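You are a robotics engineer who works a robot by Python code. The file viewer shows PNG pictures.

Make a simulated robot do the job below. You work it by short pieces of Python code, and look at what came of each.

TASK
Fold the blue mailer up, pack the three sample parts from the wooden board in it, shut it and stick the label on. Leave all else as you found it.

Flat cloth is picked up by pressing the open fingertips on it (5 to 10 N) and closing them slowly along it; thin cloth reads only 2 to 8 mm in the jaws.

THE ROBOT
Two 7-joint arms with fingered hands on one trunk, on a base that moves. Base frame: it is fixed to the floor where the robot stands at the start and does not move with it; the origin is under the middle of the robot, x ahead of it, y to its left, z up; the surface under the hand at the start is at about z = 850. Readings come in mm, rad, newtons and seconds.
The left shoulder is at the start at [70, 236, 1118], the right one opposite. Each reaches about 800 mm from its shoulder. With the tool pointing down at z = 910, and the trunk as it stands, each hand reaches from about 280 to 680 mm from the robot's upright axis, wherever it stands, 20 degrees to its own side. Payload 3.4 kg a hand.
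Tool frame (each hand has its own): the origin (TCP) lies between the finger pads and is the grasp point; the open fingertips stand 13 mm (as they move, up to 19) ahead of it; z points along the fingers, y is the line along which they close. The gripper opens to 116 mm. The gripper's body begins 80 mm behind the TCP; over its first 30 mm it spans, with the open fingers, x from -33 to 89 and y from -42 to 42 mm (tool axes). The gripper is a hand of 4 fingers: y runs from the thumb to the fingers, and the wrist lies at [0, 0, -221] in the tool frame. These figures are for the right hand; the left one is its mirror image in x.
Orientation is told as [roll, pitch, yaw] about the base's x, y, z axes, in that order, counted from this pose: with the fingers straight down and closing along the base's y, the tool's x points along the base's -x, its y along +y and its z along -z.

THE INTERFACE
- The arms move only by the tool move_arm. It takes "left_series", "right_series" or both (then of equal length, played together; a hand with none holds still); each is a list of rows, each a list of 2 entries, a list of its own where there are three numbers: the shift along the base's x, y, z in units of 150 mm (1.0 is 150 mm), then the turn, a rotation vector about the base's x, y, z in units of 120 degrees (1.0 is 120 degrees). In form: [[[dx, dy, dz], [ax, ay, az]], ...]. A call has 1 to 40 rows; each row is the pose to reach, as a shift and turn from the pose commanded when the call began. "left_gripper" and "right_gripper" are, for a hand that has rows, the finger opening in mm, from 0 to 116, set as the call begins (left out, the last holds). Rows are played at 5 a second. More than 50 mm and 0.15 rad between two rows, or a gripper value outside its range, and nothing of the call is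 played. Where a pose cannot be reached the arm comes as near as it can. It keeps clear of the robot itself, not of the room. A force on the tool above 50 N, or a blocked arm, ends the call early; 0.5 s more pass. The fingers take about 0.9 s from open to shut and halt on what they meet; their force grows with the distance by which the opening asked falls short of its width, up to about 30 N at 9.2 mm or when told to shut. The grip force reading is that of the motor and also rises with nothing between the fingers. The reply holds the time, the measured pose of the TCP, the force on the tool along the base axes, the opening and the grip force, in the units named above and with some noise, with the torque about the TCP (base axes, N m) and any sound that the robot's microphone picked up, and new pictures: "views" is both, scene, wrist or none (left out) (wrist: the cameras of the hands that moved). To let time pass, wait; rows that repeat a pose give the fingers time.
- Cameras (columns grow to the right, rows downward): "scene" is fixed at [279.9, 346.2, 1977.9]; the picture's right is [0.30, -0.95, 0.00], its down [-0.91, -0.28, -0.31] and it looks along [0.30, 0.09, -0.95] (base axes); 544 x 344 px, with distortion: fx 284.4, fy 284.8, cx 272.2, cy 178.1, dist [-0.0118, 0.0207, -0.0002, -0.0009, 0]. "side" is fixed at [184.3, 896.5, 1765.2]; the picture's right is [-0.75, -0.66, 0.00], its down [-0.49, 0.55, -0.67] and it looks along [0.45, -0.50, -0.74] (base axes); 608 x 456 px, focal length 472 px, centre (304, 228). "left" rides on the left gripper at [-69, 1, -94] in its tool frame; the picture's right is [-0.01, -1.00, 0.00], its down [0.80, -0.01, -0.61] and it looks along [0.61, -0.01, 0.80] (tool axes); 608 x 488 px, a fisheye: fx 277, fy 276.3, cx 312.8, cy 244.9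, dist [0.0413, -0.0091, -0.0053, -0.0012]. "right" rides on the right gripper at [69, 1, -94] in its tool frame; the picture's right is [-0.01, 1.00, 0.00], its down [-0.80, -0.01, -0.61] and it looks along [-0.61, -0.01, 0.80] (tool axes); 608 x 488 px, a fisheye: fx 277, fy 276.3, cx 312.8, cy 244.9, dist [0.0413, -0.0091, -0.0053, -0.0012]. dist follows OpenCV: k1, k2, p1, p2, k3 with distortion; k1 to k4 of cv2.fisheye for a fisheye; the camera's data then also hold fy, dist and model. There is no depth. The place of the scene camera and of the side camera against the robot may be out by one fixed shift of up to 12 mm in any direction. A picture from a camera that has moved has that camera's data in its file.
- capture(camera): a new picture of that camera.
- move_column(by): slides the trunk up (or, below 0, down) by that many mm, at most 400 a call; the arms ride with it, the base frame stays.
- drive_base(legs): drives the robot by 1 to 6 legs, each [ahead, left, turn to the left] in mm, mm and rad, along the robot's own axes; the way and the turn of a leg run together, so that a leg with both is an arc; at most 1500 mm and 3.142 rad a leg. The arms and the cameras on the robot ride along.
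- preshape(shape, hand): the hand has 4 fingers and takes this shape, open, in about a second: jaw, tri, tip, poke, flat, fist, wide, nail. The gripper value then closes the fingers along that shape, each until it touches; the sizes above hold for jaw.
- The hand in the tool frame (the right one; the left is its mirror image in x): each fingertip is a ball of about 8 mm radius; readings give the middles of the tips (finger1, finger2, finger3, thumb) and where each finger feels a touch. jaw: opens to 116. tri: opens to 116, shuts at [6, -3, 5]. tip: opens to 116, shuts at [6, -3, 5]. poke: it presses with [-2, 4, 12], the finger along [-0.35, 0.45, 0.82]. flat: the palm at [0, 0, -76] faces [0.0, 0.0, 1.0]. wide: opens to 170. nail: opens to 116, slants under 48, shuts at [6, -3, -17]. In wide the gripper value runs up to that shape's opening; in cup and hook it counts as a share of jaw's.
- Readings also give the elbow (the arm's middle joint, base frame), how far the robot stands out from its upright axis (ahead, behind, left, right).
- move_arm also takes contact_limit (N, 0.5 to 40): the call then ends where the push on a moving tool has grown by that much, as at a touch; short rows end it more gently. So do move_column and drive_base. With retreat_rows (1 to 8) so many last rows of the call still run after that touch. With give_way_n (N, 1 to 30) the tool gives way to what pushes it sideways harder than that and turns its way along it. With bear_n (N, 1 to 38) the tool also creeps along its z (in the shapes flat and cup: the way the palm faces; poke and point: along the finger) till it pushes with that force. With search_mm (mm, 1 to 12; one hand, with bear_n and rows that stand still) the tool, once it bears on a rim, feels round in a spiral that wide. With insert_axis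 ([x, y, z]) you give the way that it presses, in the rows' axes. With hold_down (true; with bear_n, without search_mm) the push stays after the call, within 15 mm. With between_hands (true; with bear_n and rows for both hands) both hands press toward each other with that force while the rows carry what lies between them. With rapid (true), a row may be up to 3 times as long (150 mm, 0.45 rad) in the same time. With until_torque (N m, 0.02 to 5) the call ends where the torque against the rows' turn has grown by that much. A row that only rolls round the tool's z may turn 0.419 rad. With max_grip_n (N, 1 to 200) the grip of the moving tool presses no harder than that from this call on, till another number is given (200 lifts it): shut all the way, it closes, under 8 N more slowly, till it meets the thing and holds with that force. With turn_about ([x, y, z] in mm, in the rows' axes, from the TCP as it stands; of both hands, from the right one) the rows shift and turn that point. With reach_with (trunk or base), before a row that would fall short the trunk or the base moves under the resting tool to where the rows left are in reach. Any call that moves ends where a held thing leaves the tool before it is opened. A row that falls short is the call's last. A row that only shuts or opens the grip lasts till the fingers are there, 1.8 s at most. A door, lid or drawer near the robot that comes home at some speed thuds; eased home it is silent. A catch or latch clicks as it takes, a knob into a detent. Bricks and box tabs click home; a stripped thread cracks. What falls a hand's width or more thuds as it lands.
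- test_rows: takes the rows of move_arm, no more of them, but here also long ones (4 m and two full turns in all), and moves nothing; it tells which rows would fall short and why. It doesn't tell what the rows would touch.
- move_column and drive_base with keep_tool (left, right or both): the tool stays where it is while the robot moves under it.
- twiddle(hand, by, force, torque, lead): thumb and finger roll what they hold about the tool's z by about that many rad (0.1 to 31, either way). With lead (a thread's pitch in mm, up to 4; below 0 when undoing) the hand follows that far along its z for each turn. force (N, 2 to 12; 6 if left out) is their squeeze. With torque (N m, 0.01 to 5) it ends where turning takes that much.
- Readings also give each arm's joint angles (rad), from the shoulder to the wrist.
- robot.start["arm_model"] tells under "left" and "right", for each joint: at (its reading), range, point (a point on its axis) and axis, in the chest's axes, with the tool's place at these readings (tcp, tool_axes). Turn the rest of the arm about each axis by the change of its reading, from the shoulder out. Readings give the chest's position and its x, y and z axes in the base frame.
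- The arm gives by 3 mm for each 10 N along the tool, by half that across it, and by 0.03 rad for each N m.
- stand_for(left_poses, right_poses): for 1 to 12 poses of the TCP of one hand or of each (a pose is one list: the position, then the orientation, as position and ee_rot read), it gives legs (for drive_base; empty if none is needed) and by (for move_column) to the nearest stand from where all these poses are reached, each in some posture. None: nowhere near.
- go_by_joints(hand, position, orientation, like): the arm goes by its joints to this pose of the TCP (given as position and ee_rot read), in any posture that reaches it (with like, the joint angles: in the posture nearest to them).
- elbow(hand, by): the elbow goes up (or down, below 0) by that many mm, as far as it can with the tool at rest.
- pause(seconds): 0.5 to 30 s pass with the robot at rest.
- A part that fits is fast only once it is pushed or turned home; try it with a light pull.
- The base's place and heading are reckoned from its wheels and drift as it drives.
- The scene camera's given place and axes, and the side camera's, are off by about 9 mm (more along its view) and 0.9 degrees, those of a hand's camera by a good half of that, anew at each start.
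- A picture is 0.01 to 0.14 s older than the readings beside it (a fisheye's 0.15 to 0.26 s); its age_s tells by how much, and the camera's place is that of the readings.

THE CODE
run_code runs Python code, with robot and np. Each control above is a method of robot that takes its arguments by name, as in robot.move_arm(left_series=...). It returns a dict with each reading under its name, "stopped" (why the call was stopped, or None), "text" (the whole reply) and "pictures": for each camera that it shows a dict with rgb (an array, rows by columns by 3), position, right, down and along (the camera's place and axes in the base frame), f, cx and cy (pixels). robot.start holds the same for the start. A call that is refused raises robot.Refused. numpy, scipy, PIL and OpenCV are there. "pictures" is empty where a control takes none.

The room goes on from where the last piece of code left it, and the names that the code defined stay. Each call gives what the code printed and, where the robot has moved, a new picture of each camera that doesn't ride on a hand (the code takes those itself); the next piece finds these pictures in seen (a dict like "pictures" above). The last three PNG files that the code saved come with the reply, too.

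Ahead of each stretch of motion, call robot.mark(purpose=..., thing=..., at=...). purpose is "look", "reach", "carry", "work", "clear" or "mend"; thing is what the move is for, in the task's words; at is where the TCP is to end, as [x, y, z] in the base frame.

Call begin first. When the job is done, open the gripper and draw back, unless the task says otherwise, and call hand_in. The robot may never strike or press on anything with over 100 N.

Request:
begin()

```text
The code runs in /workdir/runs/start0.
time: 0.0
left_position: [376.6, 328.6, 1008.2]
left_ee_rot: [-0.002, 0.001, 0.001]
left_contact_force: [-0.2, -0.1, 0.5]
left_torque: [0.04, 0.01, -0.02]
left_width: 115.9
left_grip_force: 0.1
left_shape: jaw
left_fingertips: [[-19.2, 65.6, 5.4], [18.9, 66.2, 5.1], [18.7, -66.1, 4.6], [-18.7, -66.6, 5.4]]
left_joint angles: [-0.147, 1.963, 0.368, 2.103, -1.133, 1.543, -0.942]
left_elbow: [114.3, 484.0, 1227.2]
right_position: [471.6, 47.4, 989.3]
right_ee_rot: [-0.002, -0.002, -0.001]
right_contact_force: [0.9, -0.1, 0.2]
right_torque: [-0.01, 0.0, 0.0]
right_width: 115.9
right_grip_force: 0.0
right_shape: jaw
right_fingertips: [[18.8, 66.1, 5.4], [-18.8, 65.8, 5.3], [-19.2, -65.9, 4.7], [19.6, -66.7, 5.0]]
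right_joint angles: [1.616, 0.051, -1.321, 1.278, -1.602, 1.824, 2.8]
right_elbow: [342.3, -221.1, 1138.1]
trunk travel left (down, up): [-625.0, 315.0]
robot x, y, heading: [-2.4, -0.3, 0.0]
stands out: [518.0, 263.0, 562.0, 295.0]
chest position: [3.3, 2.2, 1119.0]
chest axes: [[1.0, 0.0, -0.0025], [0.0, 1.0, -0.0015], [0.0025, 0.0015, 1.0]]
at 0 s; pictures: scene, side
```

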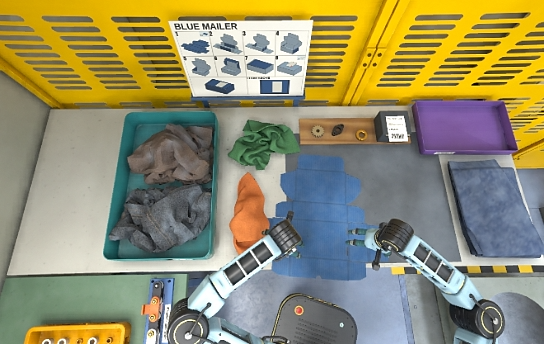

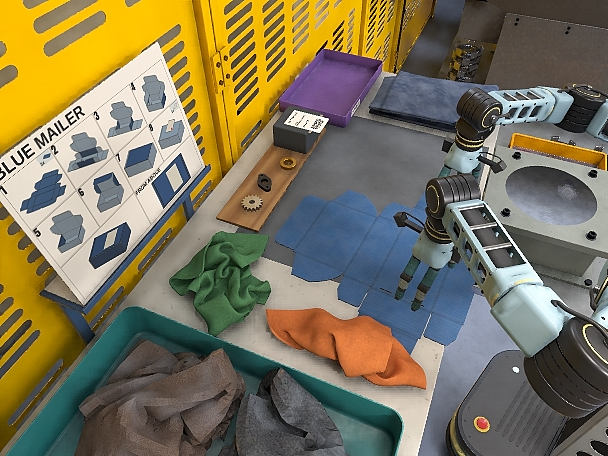

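```python
from PIL import Image
import cv2, os, json
print(robot.start.keys())
P={}
for c in ['scene','side','left','right']:
    r=robot.capture(camera=c)
    P[c]=r['pictures'][c]
    print(c,{k:v for k,v in P[c].items() if k!='rgb'})
def save(name,rgb,box=None,s=1):
    im=Image.fromarray(np.asarray(rgb).astype(np.uint8))
    if box: im=im.crop(box)
    if s!=1: im=im.resize((int(im.width*s),int(im.height*s)),Image.LANCZOS)
    im.save(name)
save('a.png',P['side']['rgb'],(0,30,230,320),4)
save('l.png',P['left']['rgb'],None,2)
save('r.png',P['right']['rgb'],None,2)
print(robot.start['arm_model'])
```

```text
dict_keys(['stopped', 'text', 'time', 'left_position', 'left_ee_rot', 'left_contact_force', 'left_torque', 'left_width', 'left_grip_force', 'left_shape', 'left_fingertips', 'left_joint angles', 'left_elbow', 'right_position', 'right_ee_rot', 'right_contact_force', 'right_torque', 'right_width', 'right_grip_force', 'right_shape', 'right_fingertips', 'right_joint angles', 'right_elbow', 'trunk travel left (down, up)', 'robot x, y, heading', 'stands out', 'chest position', 'chest axes', 'pictures', 'arm_model'])
scene {'position': array([ 279.9,  346.2, 1977.9]), 'right': array([ 0.2994, -0.9541,  0.    ]), 'down': array([-0.9071, -0.2846, -0.3102]), 'along': array([ 0.2959,  0.0929, -0.9507]), 'f': 284.4, 'cx': 272.2, 'cy': 178.1, 'fy': 284.8, 'dist': array([-0.0118,  0.0207, -0.0002, -0.0009,  0.    ]), 'model': 'radial', 'age_s': 0.05}
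side {'position': array([ 184.3,  896.5, 1765.2]), 'right': array([-0.7471, -0.6647,  0.    ]), 'down': array([-0.4921,  0.5531, -0.6722]), 'along': array([ 0.4468, -0.5022, -0.7404]), 'f': 472.0, 'cx': 304.0, 'cy': 228.0, 'age_s': 0.035}
left {'position': array([ 447.6,  330. , 1103.4]), 'right': array([ 0.0085, -1.    ,  0.002 ]), 'down': array([-0.7936, -0.0056,  0.6084]), 'along': array([-0.6084, -0.0068, -0.7937]), 'f': 277.0, 'cx': 312.8, 'cy': 244.9, 'fy': 276.3, 'dist': array([ 0.0413, -0.0091, -0.0053, -0.0012]), 'model': 'fisheye', 'age_s': 0.191}
right {'position': array([ 402.8,   46.7, 1085.7]), 'right': array([ 1.09e-02,  1.00e+00, -8.00e-04]), 'down': array([ 0.7959, -0.0082,  0.6054]), 'along': array([ 0.6053, -0.0072, -0.796 ]), 'f': 277.0, 'cx': 312.8, 'cy': 244.9, 'fy': 276.3, 'dist': array([ 0.0413, -0.0091, -0.0053, -0.0012]), 'model': 'fisheye', 'age_s': 0.2}
{'left': {'at': [-0.14731, 1.96367, 0.36879, 2.10312, -1.13359, 1.54322, -0.94195], 'range': [[-1.15192, 2.96706], [-0.40143, 2.56563], [-2.56563, 2.56563], [0.03491, 2.51327], [-2.86234, 2.86234], [-2.00713, 2.00713], [-3.00197, 3.00197]], 'point': [[67.2, 167.5, 0.5], [67.2, 234.4, 0.6], [71.7, 310.2, 31.8], [110.1, 483.0, 110.2], [204.1, 446.7, 119.9], [371.0, 325.4, 114.7], [371.3, 325.5, 59.7]], 'axis': [[0.0, -1.0, -0.0015], [0.9895, 0.0002, -0.1443], [-0.0552, -0.9233, -0.3801], [0.2323, 0.3584, -0.9042], [-0.8087, 0.5877, 0.0252], [0.5879, 0.8089, 0.0034], [-0.0039, -0.0013, 1.0]], 'slides': [False, False, False, False, False, False, False], 'tcp': [371.9, 325.7, -106.7], 'tool_axes': [[-1.0, -0.0004, -0.0039], [-0.0004, 1.0, 0.0013], [0.0039, 0.0013, -1.0]]}, 'right': {'at': [1.61565, 0.05009, -1.32174, 1.27758, -1.60239, 1.82317, 2.80003], 'range': [[-1.15192, 2.96706], [-0.40143, 2.56563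], [-2.56563, 2.56563], [0.03491, 2.51327], [-2.86234, 2.86234], [-2.00713, 2.00713], [-3.00197, 3.00197]], 'point': [[67.2, -170.8, 0.0], [67.2, -237.7, -0.1], [149.0, -241.9, 3.8], [341.1, -223.7, 20.0], [399.6, -144.6, 43.8], [466.3, 43.6, 96.0], [466.6, 43.7, 41.0]], 'axis': [[0.0, -1.0, -0.0015], [0.0474, 0.0015, -0.9989], [0.9976, -0.0501, 0.0473], [-0.0583, -0.2476, 0.9671], [0.3235, 0.9118, 0.2529], [-0.9421, 0.3353, -0.0035], [0.0044, 0.002, -1.0]], 'slides': [False, False, False, False, False, False, False], 'tcp': [467.3, 44.1, -125.4], 'tool_axes': [[-1.0, 0.0003, -0.0044], [0.0002, 1.0, 0.002], [0.0044, 0.002, -1.0]]}}
at 0 s; pictures: a.png, l.png, r.png
```

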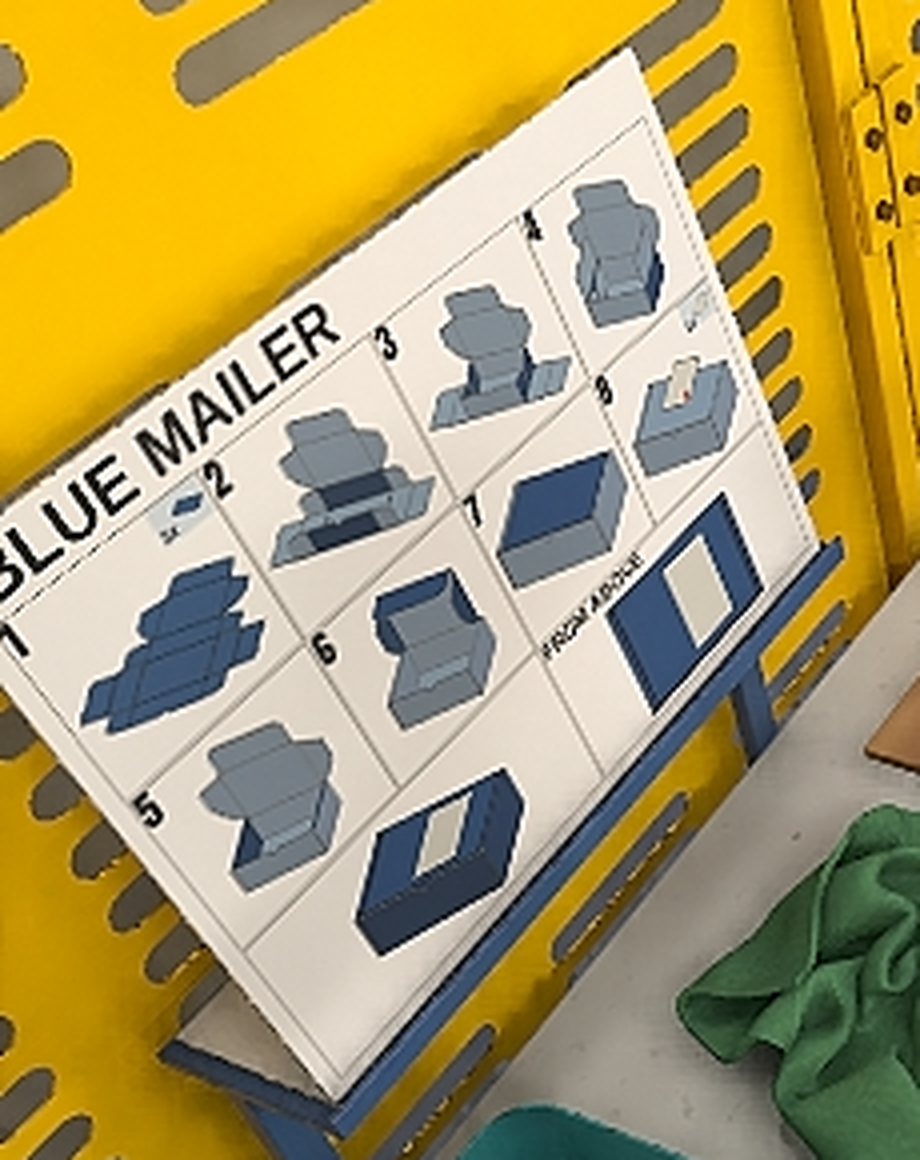

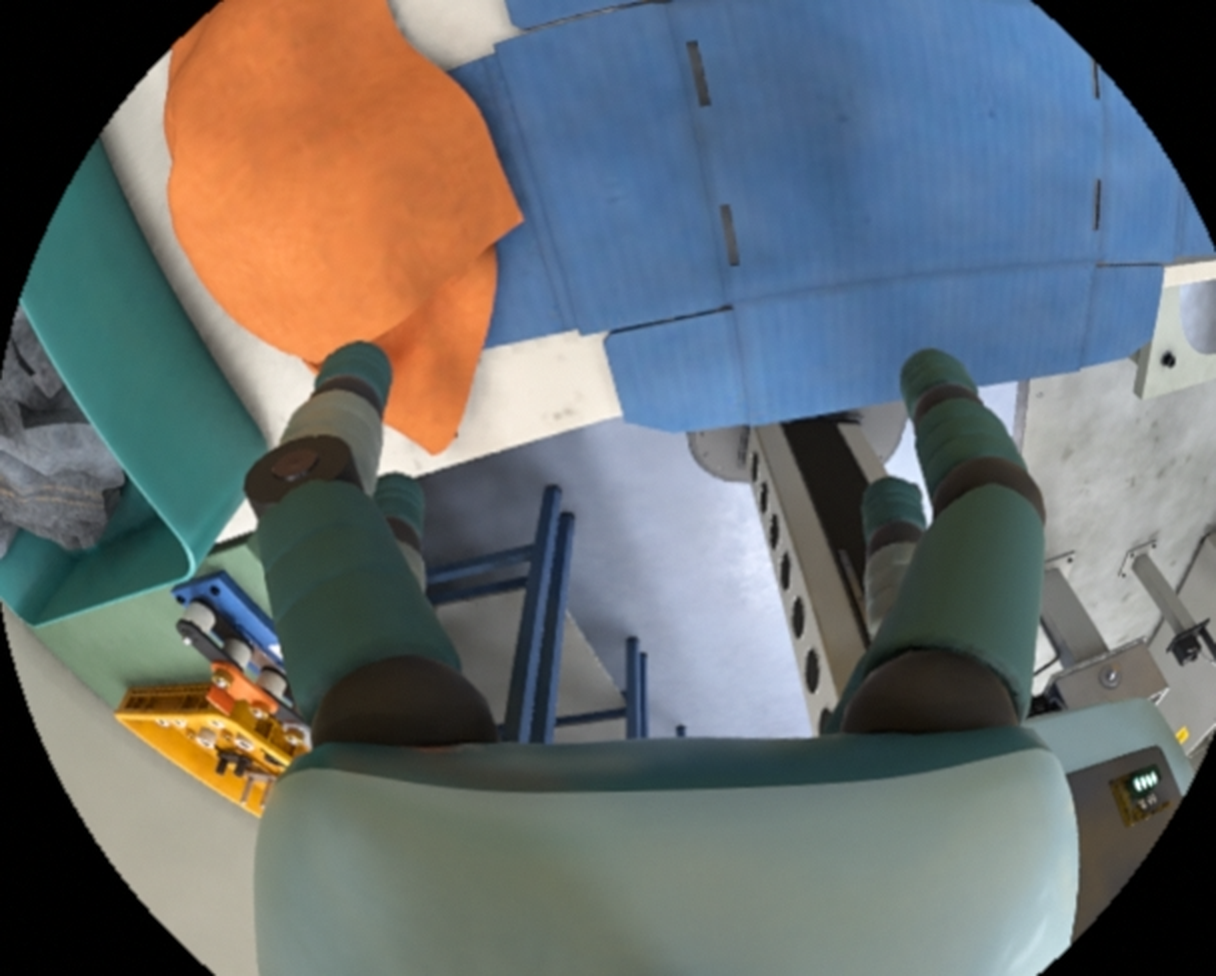

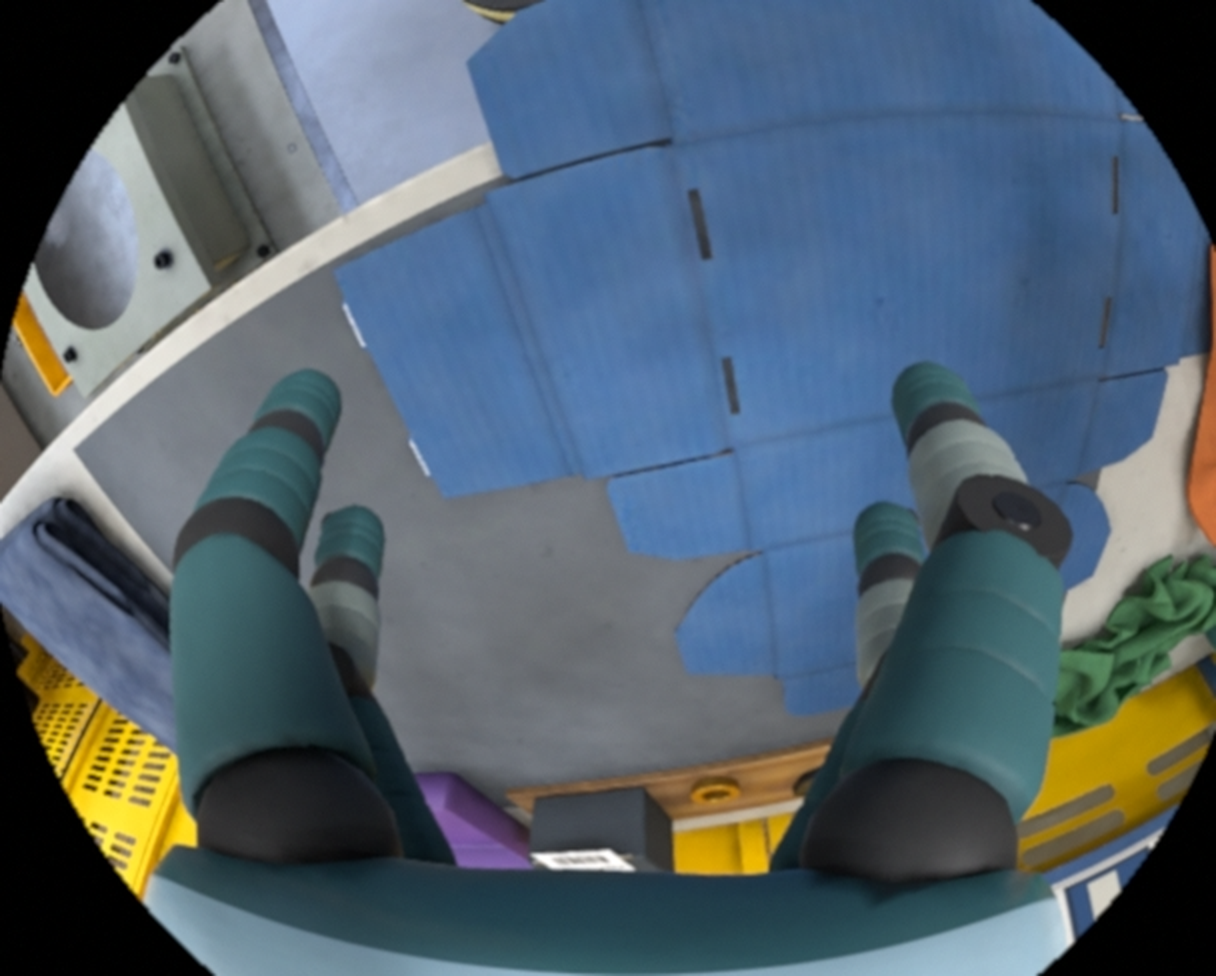

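```python
def proj(cam,pts):
    pts=np.asarray(pts,float); d=pts-cam['position']
    x=d@cam['right']; y=d@cam['down']; z=d@cam['along']
    fx=cam['f']; fy=cam.get('fy',fx)
    m=cam.get('model')
    if m=='fisheye':
        r=np.hypot(x,y); th=np.arctan2(r,z); k=cam['dist']
        td=th*(1+k[0]*th**2+k[1]*th**4+k[2]*th**6+k[3]*th**8)
        s=td/np.maximum(r,1e-9); u=x*s; v=y*s
        bad=th>1.35
        u=np.where(bad,1e3,u)
    else:
        u=x/z; v=y/z
        if m=='radial':
            k1,k2,p1,p2,k3=cam['dist']; r2=u*u+v*v
            g=1+k1*r2+k2*r2**2+k3*r2**3
            u,v=u*g+2*p1*u*v+p2*(r2+2*u*u), v*g+p1*(r2+2*v*v)+2*p2*u*v
    return np.stack([u*fx+cam['cx'],v*fy+cam['cy']],-1)
def ray(cam,uv):
    uv=np.asarray(uv,float); fx=cam['f']; fy=cam.get('fy',fx)
    u=(uv[0]-cam['cx'])/fx; v=(uv[1]-cam['cy'])/fy
    m=cam.get('model')
    if m=='fisheye':
        td=np.hypot(u,v); th=td; k=cam['dist']
        for i in range(30): th=td/(1+k[0]*th**2+k[1]*th**4+k[2]*th**6+k[3]*th**8)
        s=np.sin(th)/max(td,1e-9); d=np.array([u*s,v*s,np.cos(th)])
    else:
        if m=='radial':
            p=cv2.undistortPoints(np.array([[[u,v]]]),np.eye(3),cam['dist'])[0,0]; u,v=p
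        d=np.array([u,v,1.])
    w=d[0]*cam['right']+d[1]*cam['down']+d[2]*cam['along']
    return w/np.linalg.norm(w)
def hit(cam,uv,z):
    w=ray(cam,uv); t=(z-cam['position'][2])/w[2]; return cam['position']+t*w
def tri(obs):
    A=np.zeros((3,3)); b=np.zeros(3)
    for cam,uv in obs:
        w=ray(cam,uv); M=np.eye(3)-np.outer(w,w); A+=M; b+=M@cam['position']
    p=np.linalg.solve(A,b)
    return p,[float(np.linalg.norm(np.cross(p-c['position'],ray(c,uv)))) for c,uv in obs]
def avgcap(c,n=6):
    L=[robot.capture(camera=c)['pictures'][c] for i in range(n)]
    cam=dict(L[0]); cam['rgb']=np.mean([l['rgb'].astype(float) for l in L],0).astype(np.uint8)
    for k in ['position','right','down','along']: cam[k]=np.mean([l[k] for l in L],0)
    return cam
def ortho(cam,z,x0,x1,y0,y1,s=2,grid=50,name=None):
    # up = +x, left=+y
    H=int((x1-x0)*s); W=int((y1-y0)*s)
    X=x1-(np.arange(H)+.5)/s; Y=y1-(np.arange(W)+.5)/s
    XX,YY=np.meshgrid(X,Y,indexing='ij')
    uv=proj(cam,np.stack([XX,YY,np.full_like(XX,z)],-1)).astype(np.float32)
    im=cv2.remap(cam['rgb'],uv[...,0],uv[...,1],cv2.INTER_CUBIC)
    if grid:
        for x in np.arange(np.ceil(x0/grid)*grid,x1,grid):
            r=int((x1-x)*s); cv2.putText(im,str(int(x)),(2,r-2),0,.45,(255,0,0),1)
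            for y in np.arange(np.ceil(y0/grid)*grid,y1,grid):
                cv2.drawMarker(im,(int((y1-y)*s),r),(255,0,0),cv2.MARKER_CROSS,7,1)
        for y in np.arange(np.ceil(y0/grid)*grid,y1,grid):
            cv2.putText(im,str(int(y)),(int((y1-y)*s),12),0,.45,(255,0,0),1)
    if name: Image.fromarray(im).save(name)
    return im
S0={c:avgcap(c,8) for c in ['scene','side','left','right']}
src=np.float32([[-8,162],[157.5,42],[204,166],[84,305]])
dst=np.float32([[0,0],[1400,0],[1400,1000],[0,1000]])
Hh=cv2.getPerspectiveTransform(src,dst)
Image.fromarray(cv2.warpPerspective(S0['side']['rgb'],Hh,(1400,1000),flags=cv2.INTER_LANCZOS4)).save('a.png')
save('b.png',S0['scene']['rgb'],(160,15,320,105),9)
a=ortho(S0['scene'],850,250,1000,-300,600,1.5,name='c.png')
```

```text
at 0 s; pictures: a.png, b.png, c.png
```

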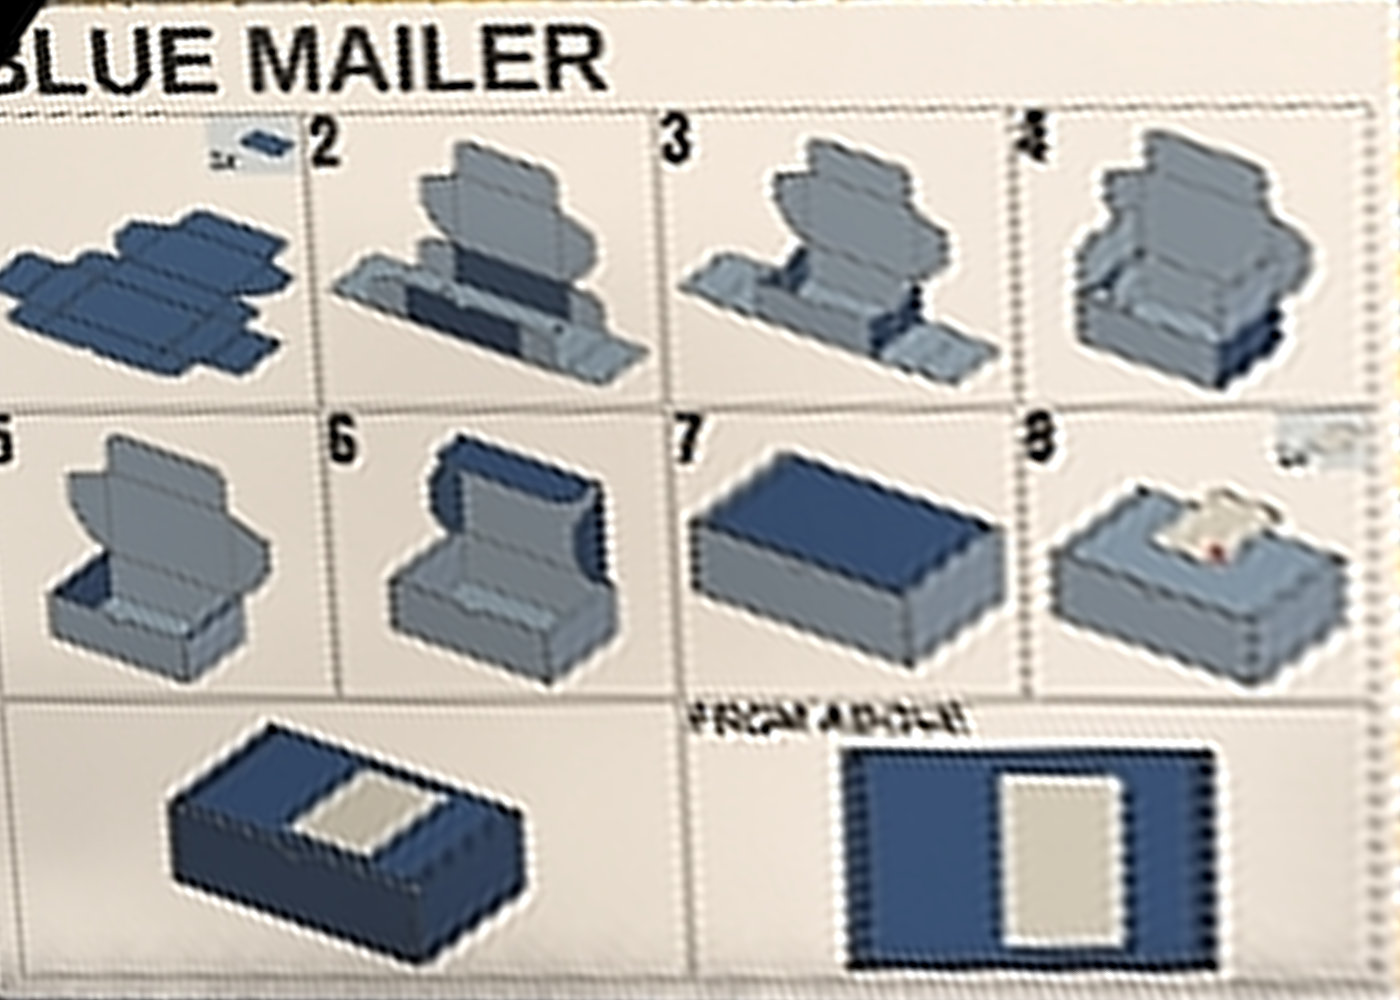

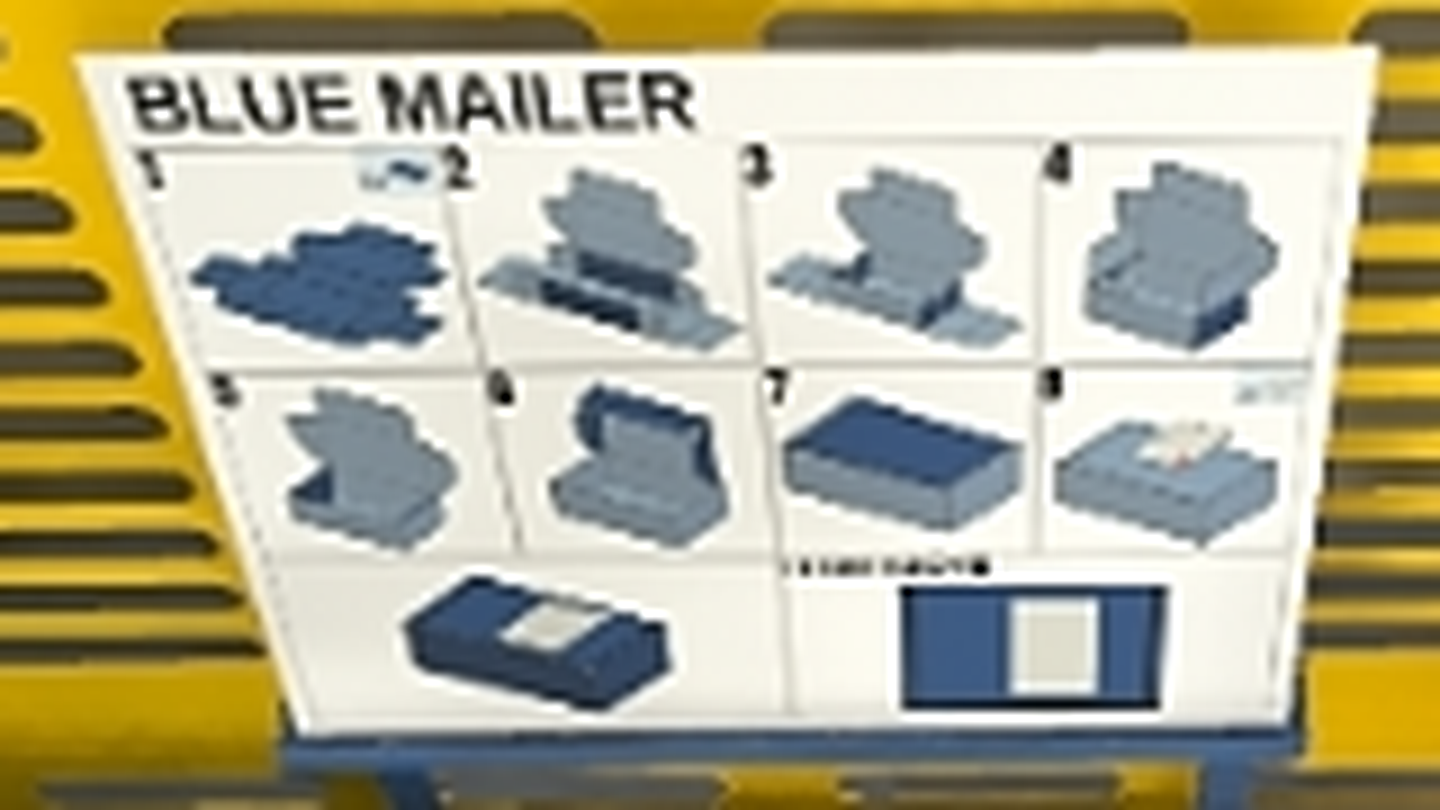

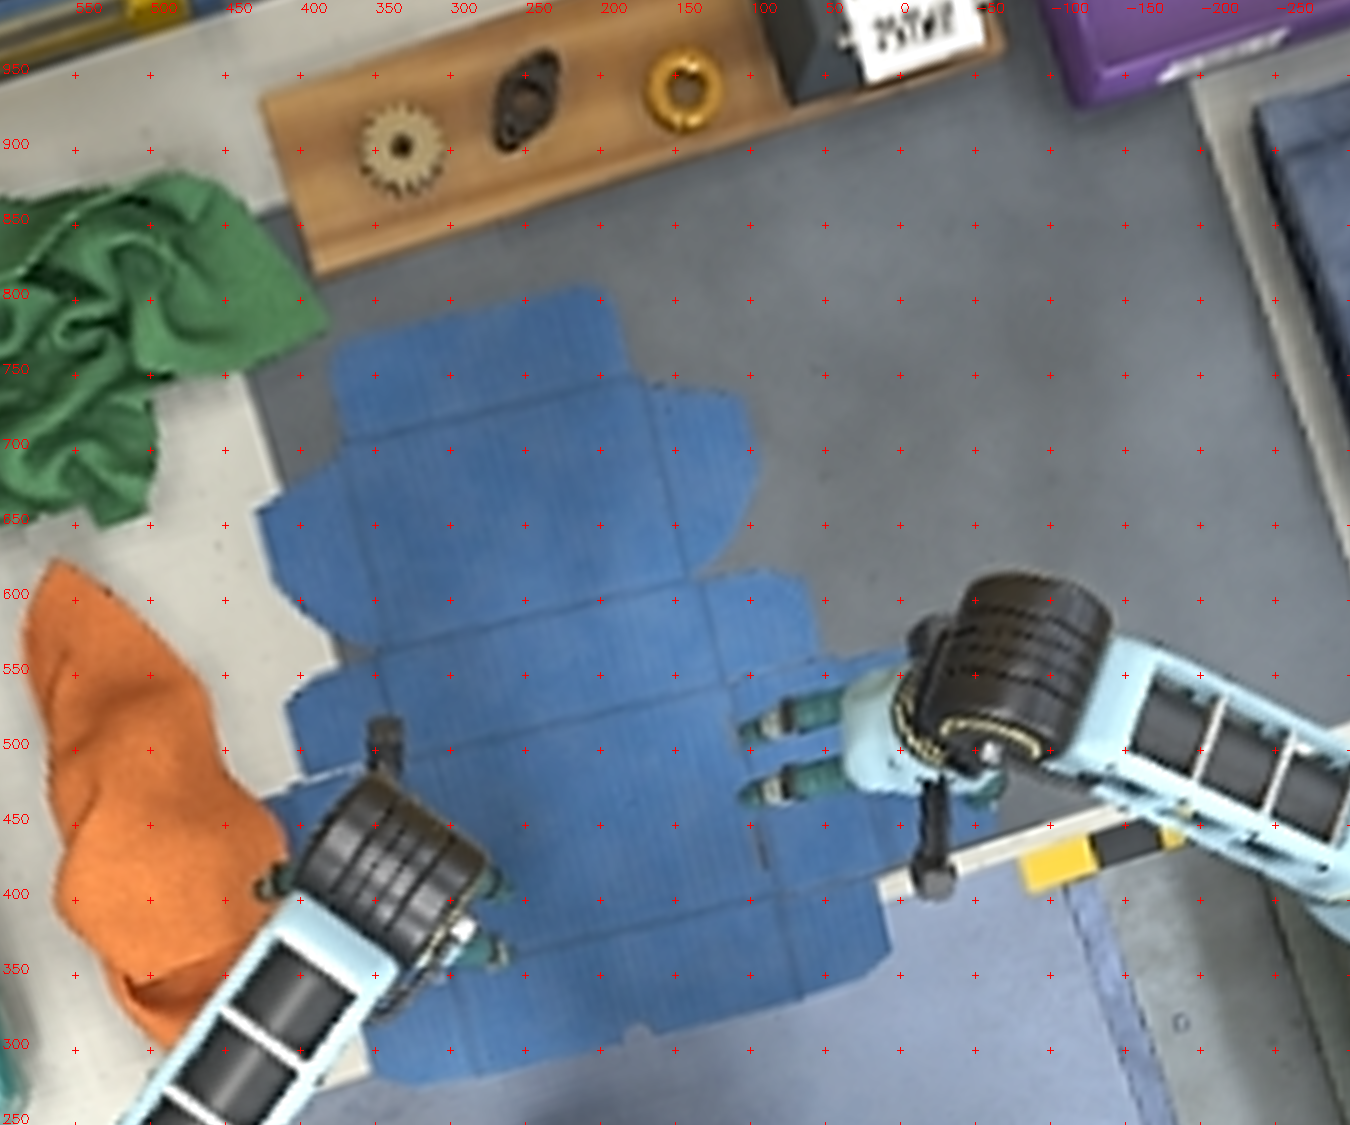

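```python
a=ortho(S0['left'],852,250,600,0,600,2.2,name='a.png')
a=ortho(S0['right'],852,250,850,-120,480,2.2,name='b.png')
a=ortho(S0['side'],852,250,1000,-150,650,1.6,name='c.png')
```

```text
at 0 s; pictures: a.png, b.png, c.png
```

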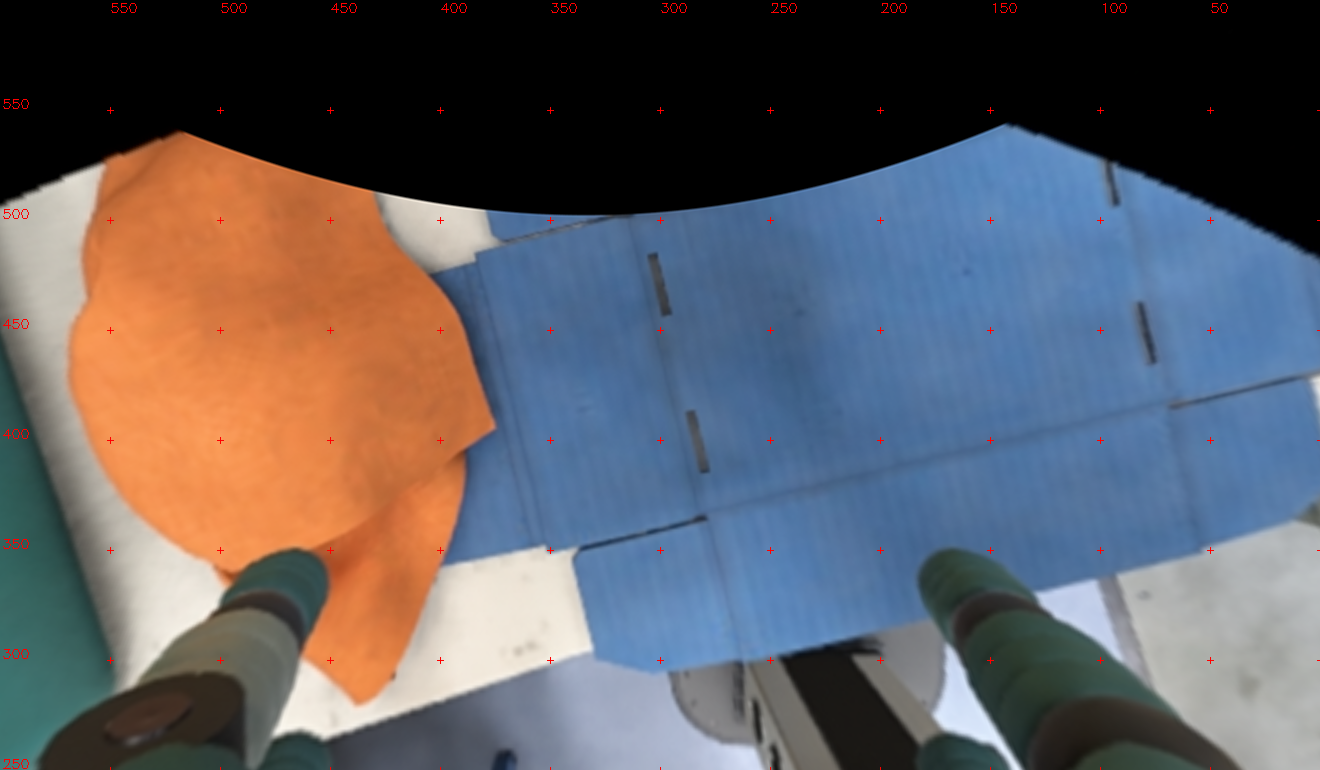

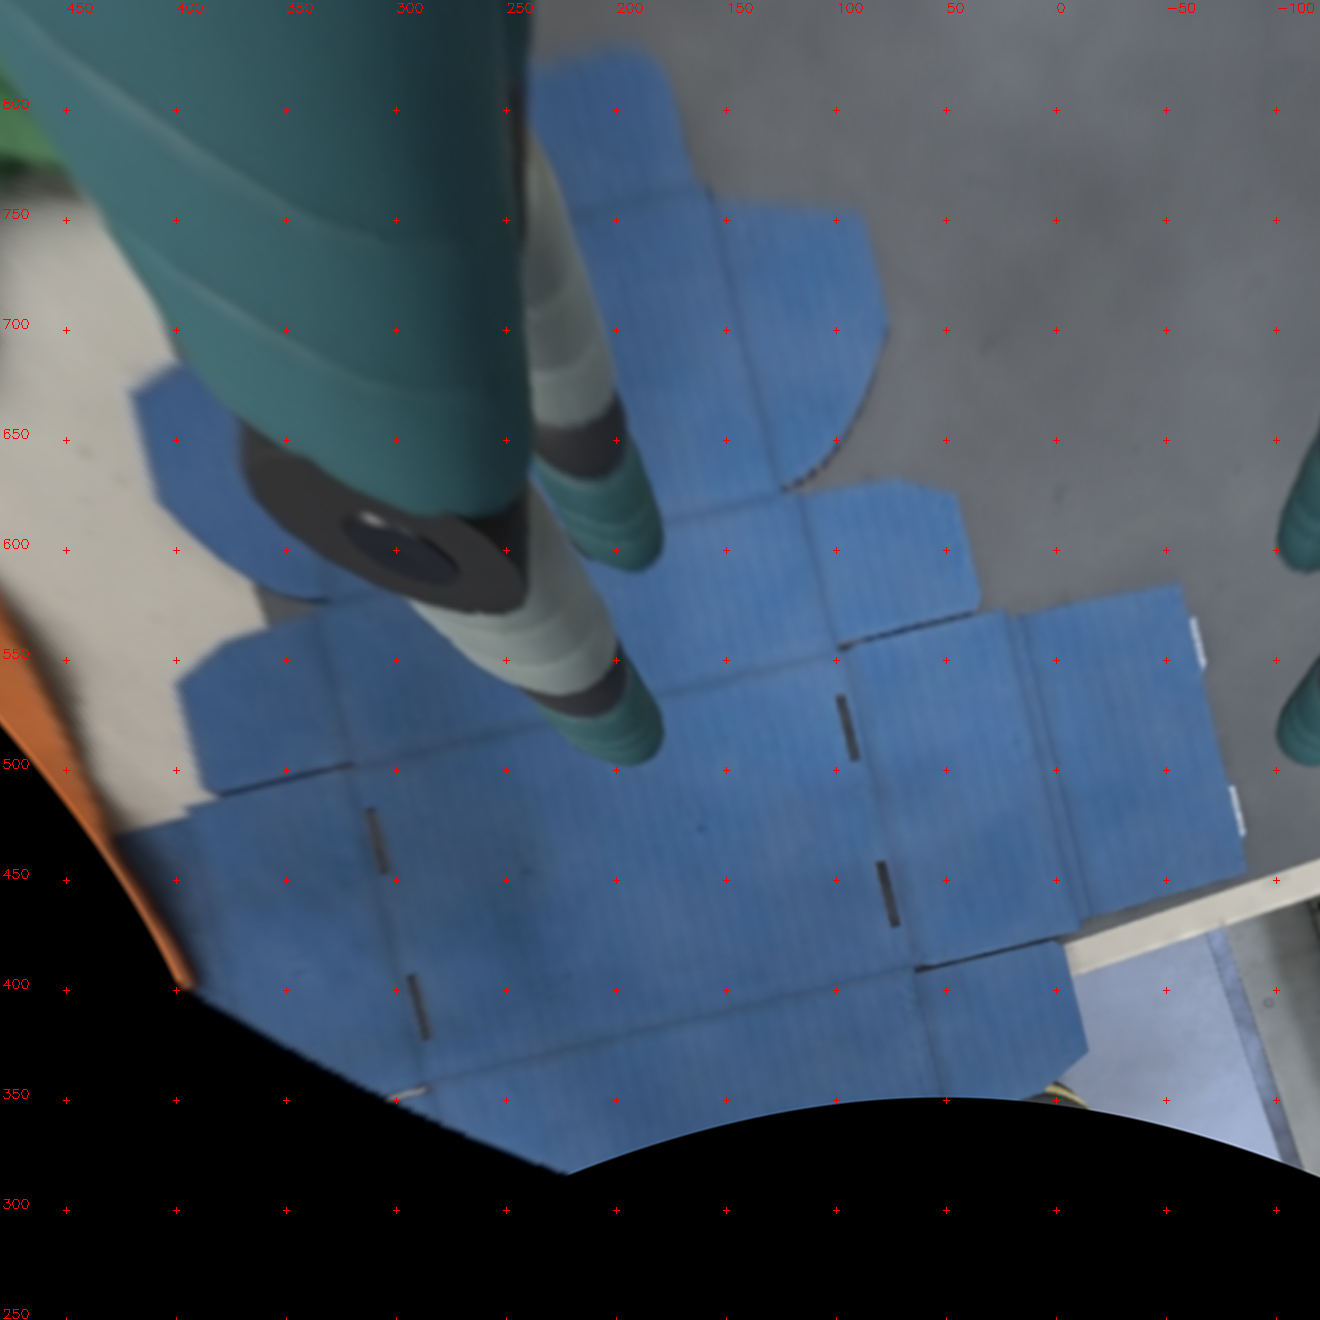

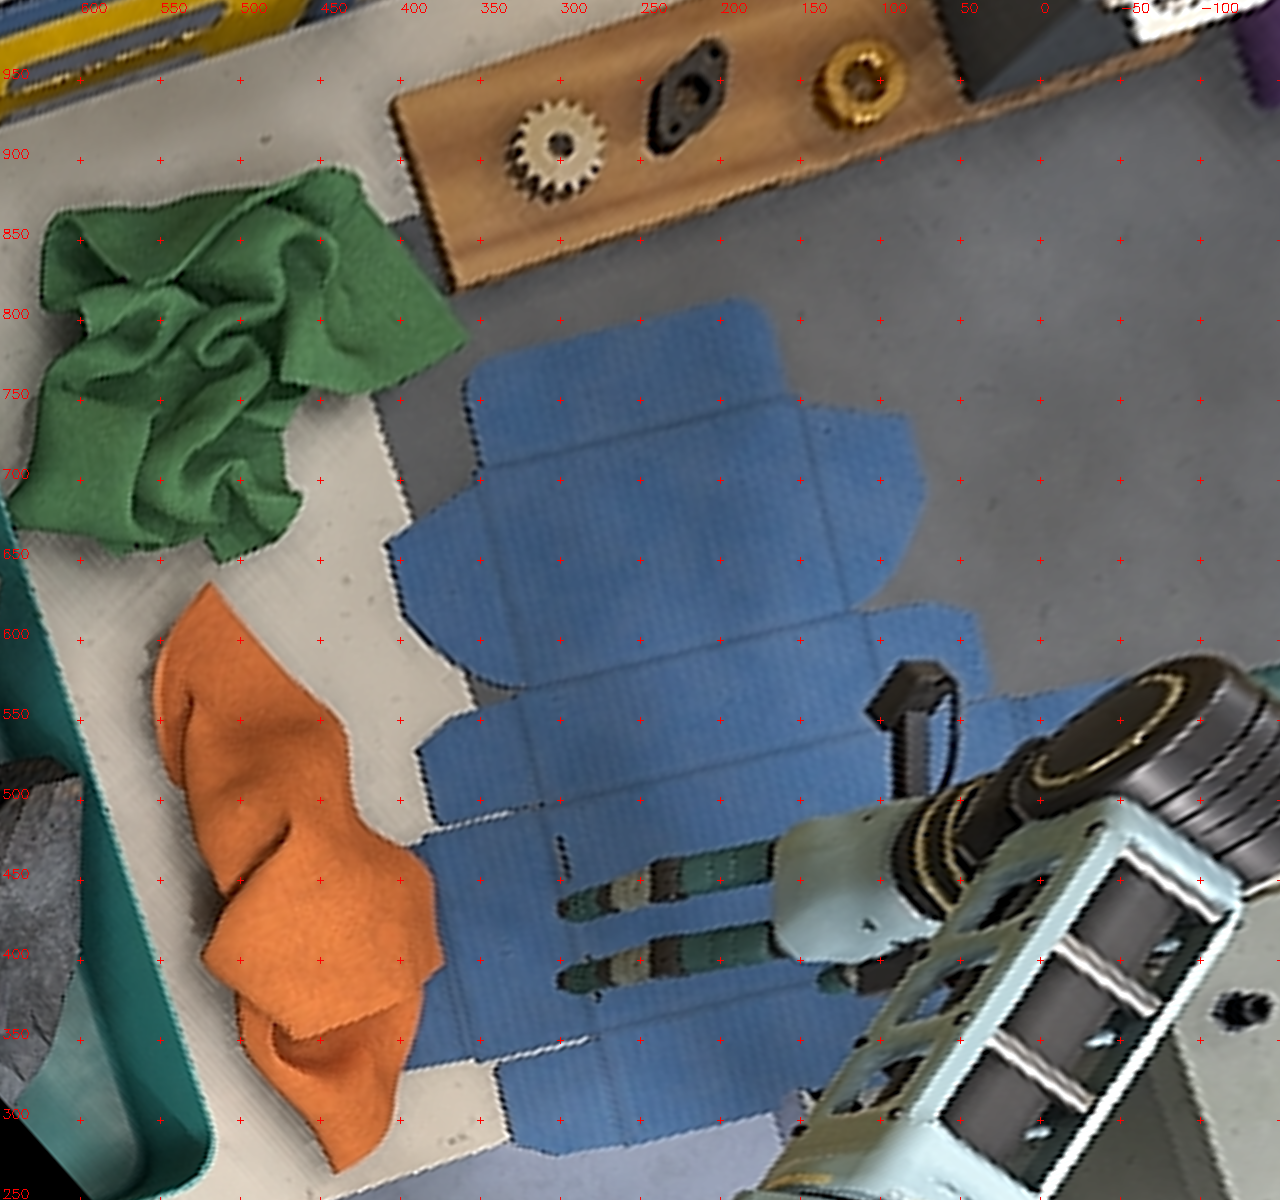

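```python
save('a.png',S0['right']['rgb'],(140,0,420,380),4)
save('b.png',S0['side']['rgb'],(200,90,500,400),4)
save('c.png',S0['scene']['rgb'],(210,100,430,290),6)
print(robot.start['text'])
```

```text
time: 0.0
left_position: [376.6, 328.6, 1008.2]
left_ee_rot: [-0.002, 0.001, 0.001]
left_contact_force: [-0.2, -0.1, 0.5]
left_torque: [0.04, 0.01, -0.02]
left_width: 115.9
left_grip_force: 0.1
left_shape: jaw
left_fingertips: [[-19.2, 65.6, 5.4], [18.9, 66.2, 5.1], [18.7, -66.1, 4.6], [-18.7, -66.6, 5.4]]
left_joint angles: [-0.147, 1.963, 0.368, 2.103, -1.133, 1.543, -0.942]
left_elbow: [114.3, 484.0, 1227.2]
right_position: [471.6, 47.4, 989.3]
right_ee_rot: [-0.002, -0.002, -0.001]
right_contact_force: [0.9, -0.1, 0.2]
right_torque: [-0.01, 0.0, 0.0]
right_width: 115.9
right_grip_force: 0.0
right_shape: jaw
right_fingertips: [[18.8, 66.1, 5.4], [-18.8, 65.8, 5.3], [-19.2, -65.9, 4.7], [19.6, -66.7, 5.0]]
right_joint angles: [1.616, 0.051, -1.321, 1.278, -1.602, 1.824, 2.8]
right_elbow: [342.3, -221.1, 1138.1]
trunk travel left (down, up): [-625.0, 315.0]
robot x, y, heading: [-2.4, -0.3, 0.0]
stands out: [518.0, 263.0, 562.0, 295.0]
chest position: [3.3, 2.2, 1119.0]
chest axes: [[1.0, 0.0, -0.0025], [0.0, 1.0, -0.0015], [0.0025, 0.0015, 1.0]]
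at 0 s; pictures: a.png, b.png, c.png
```

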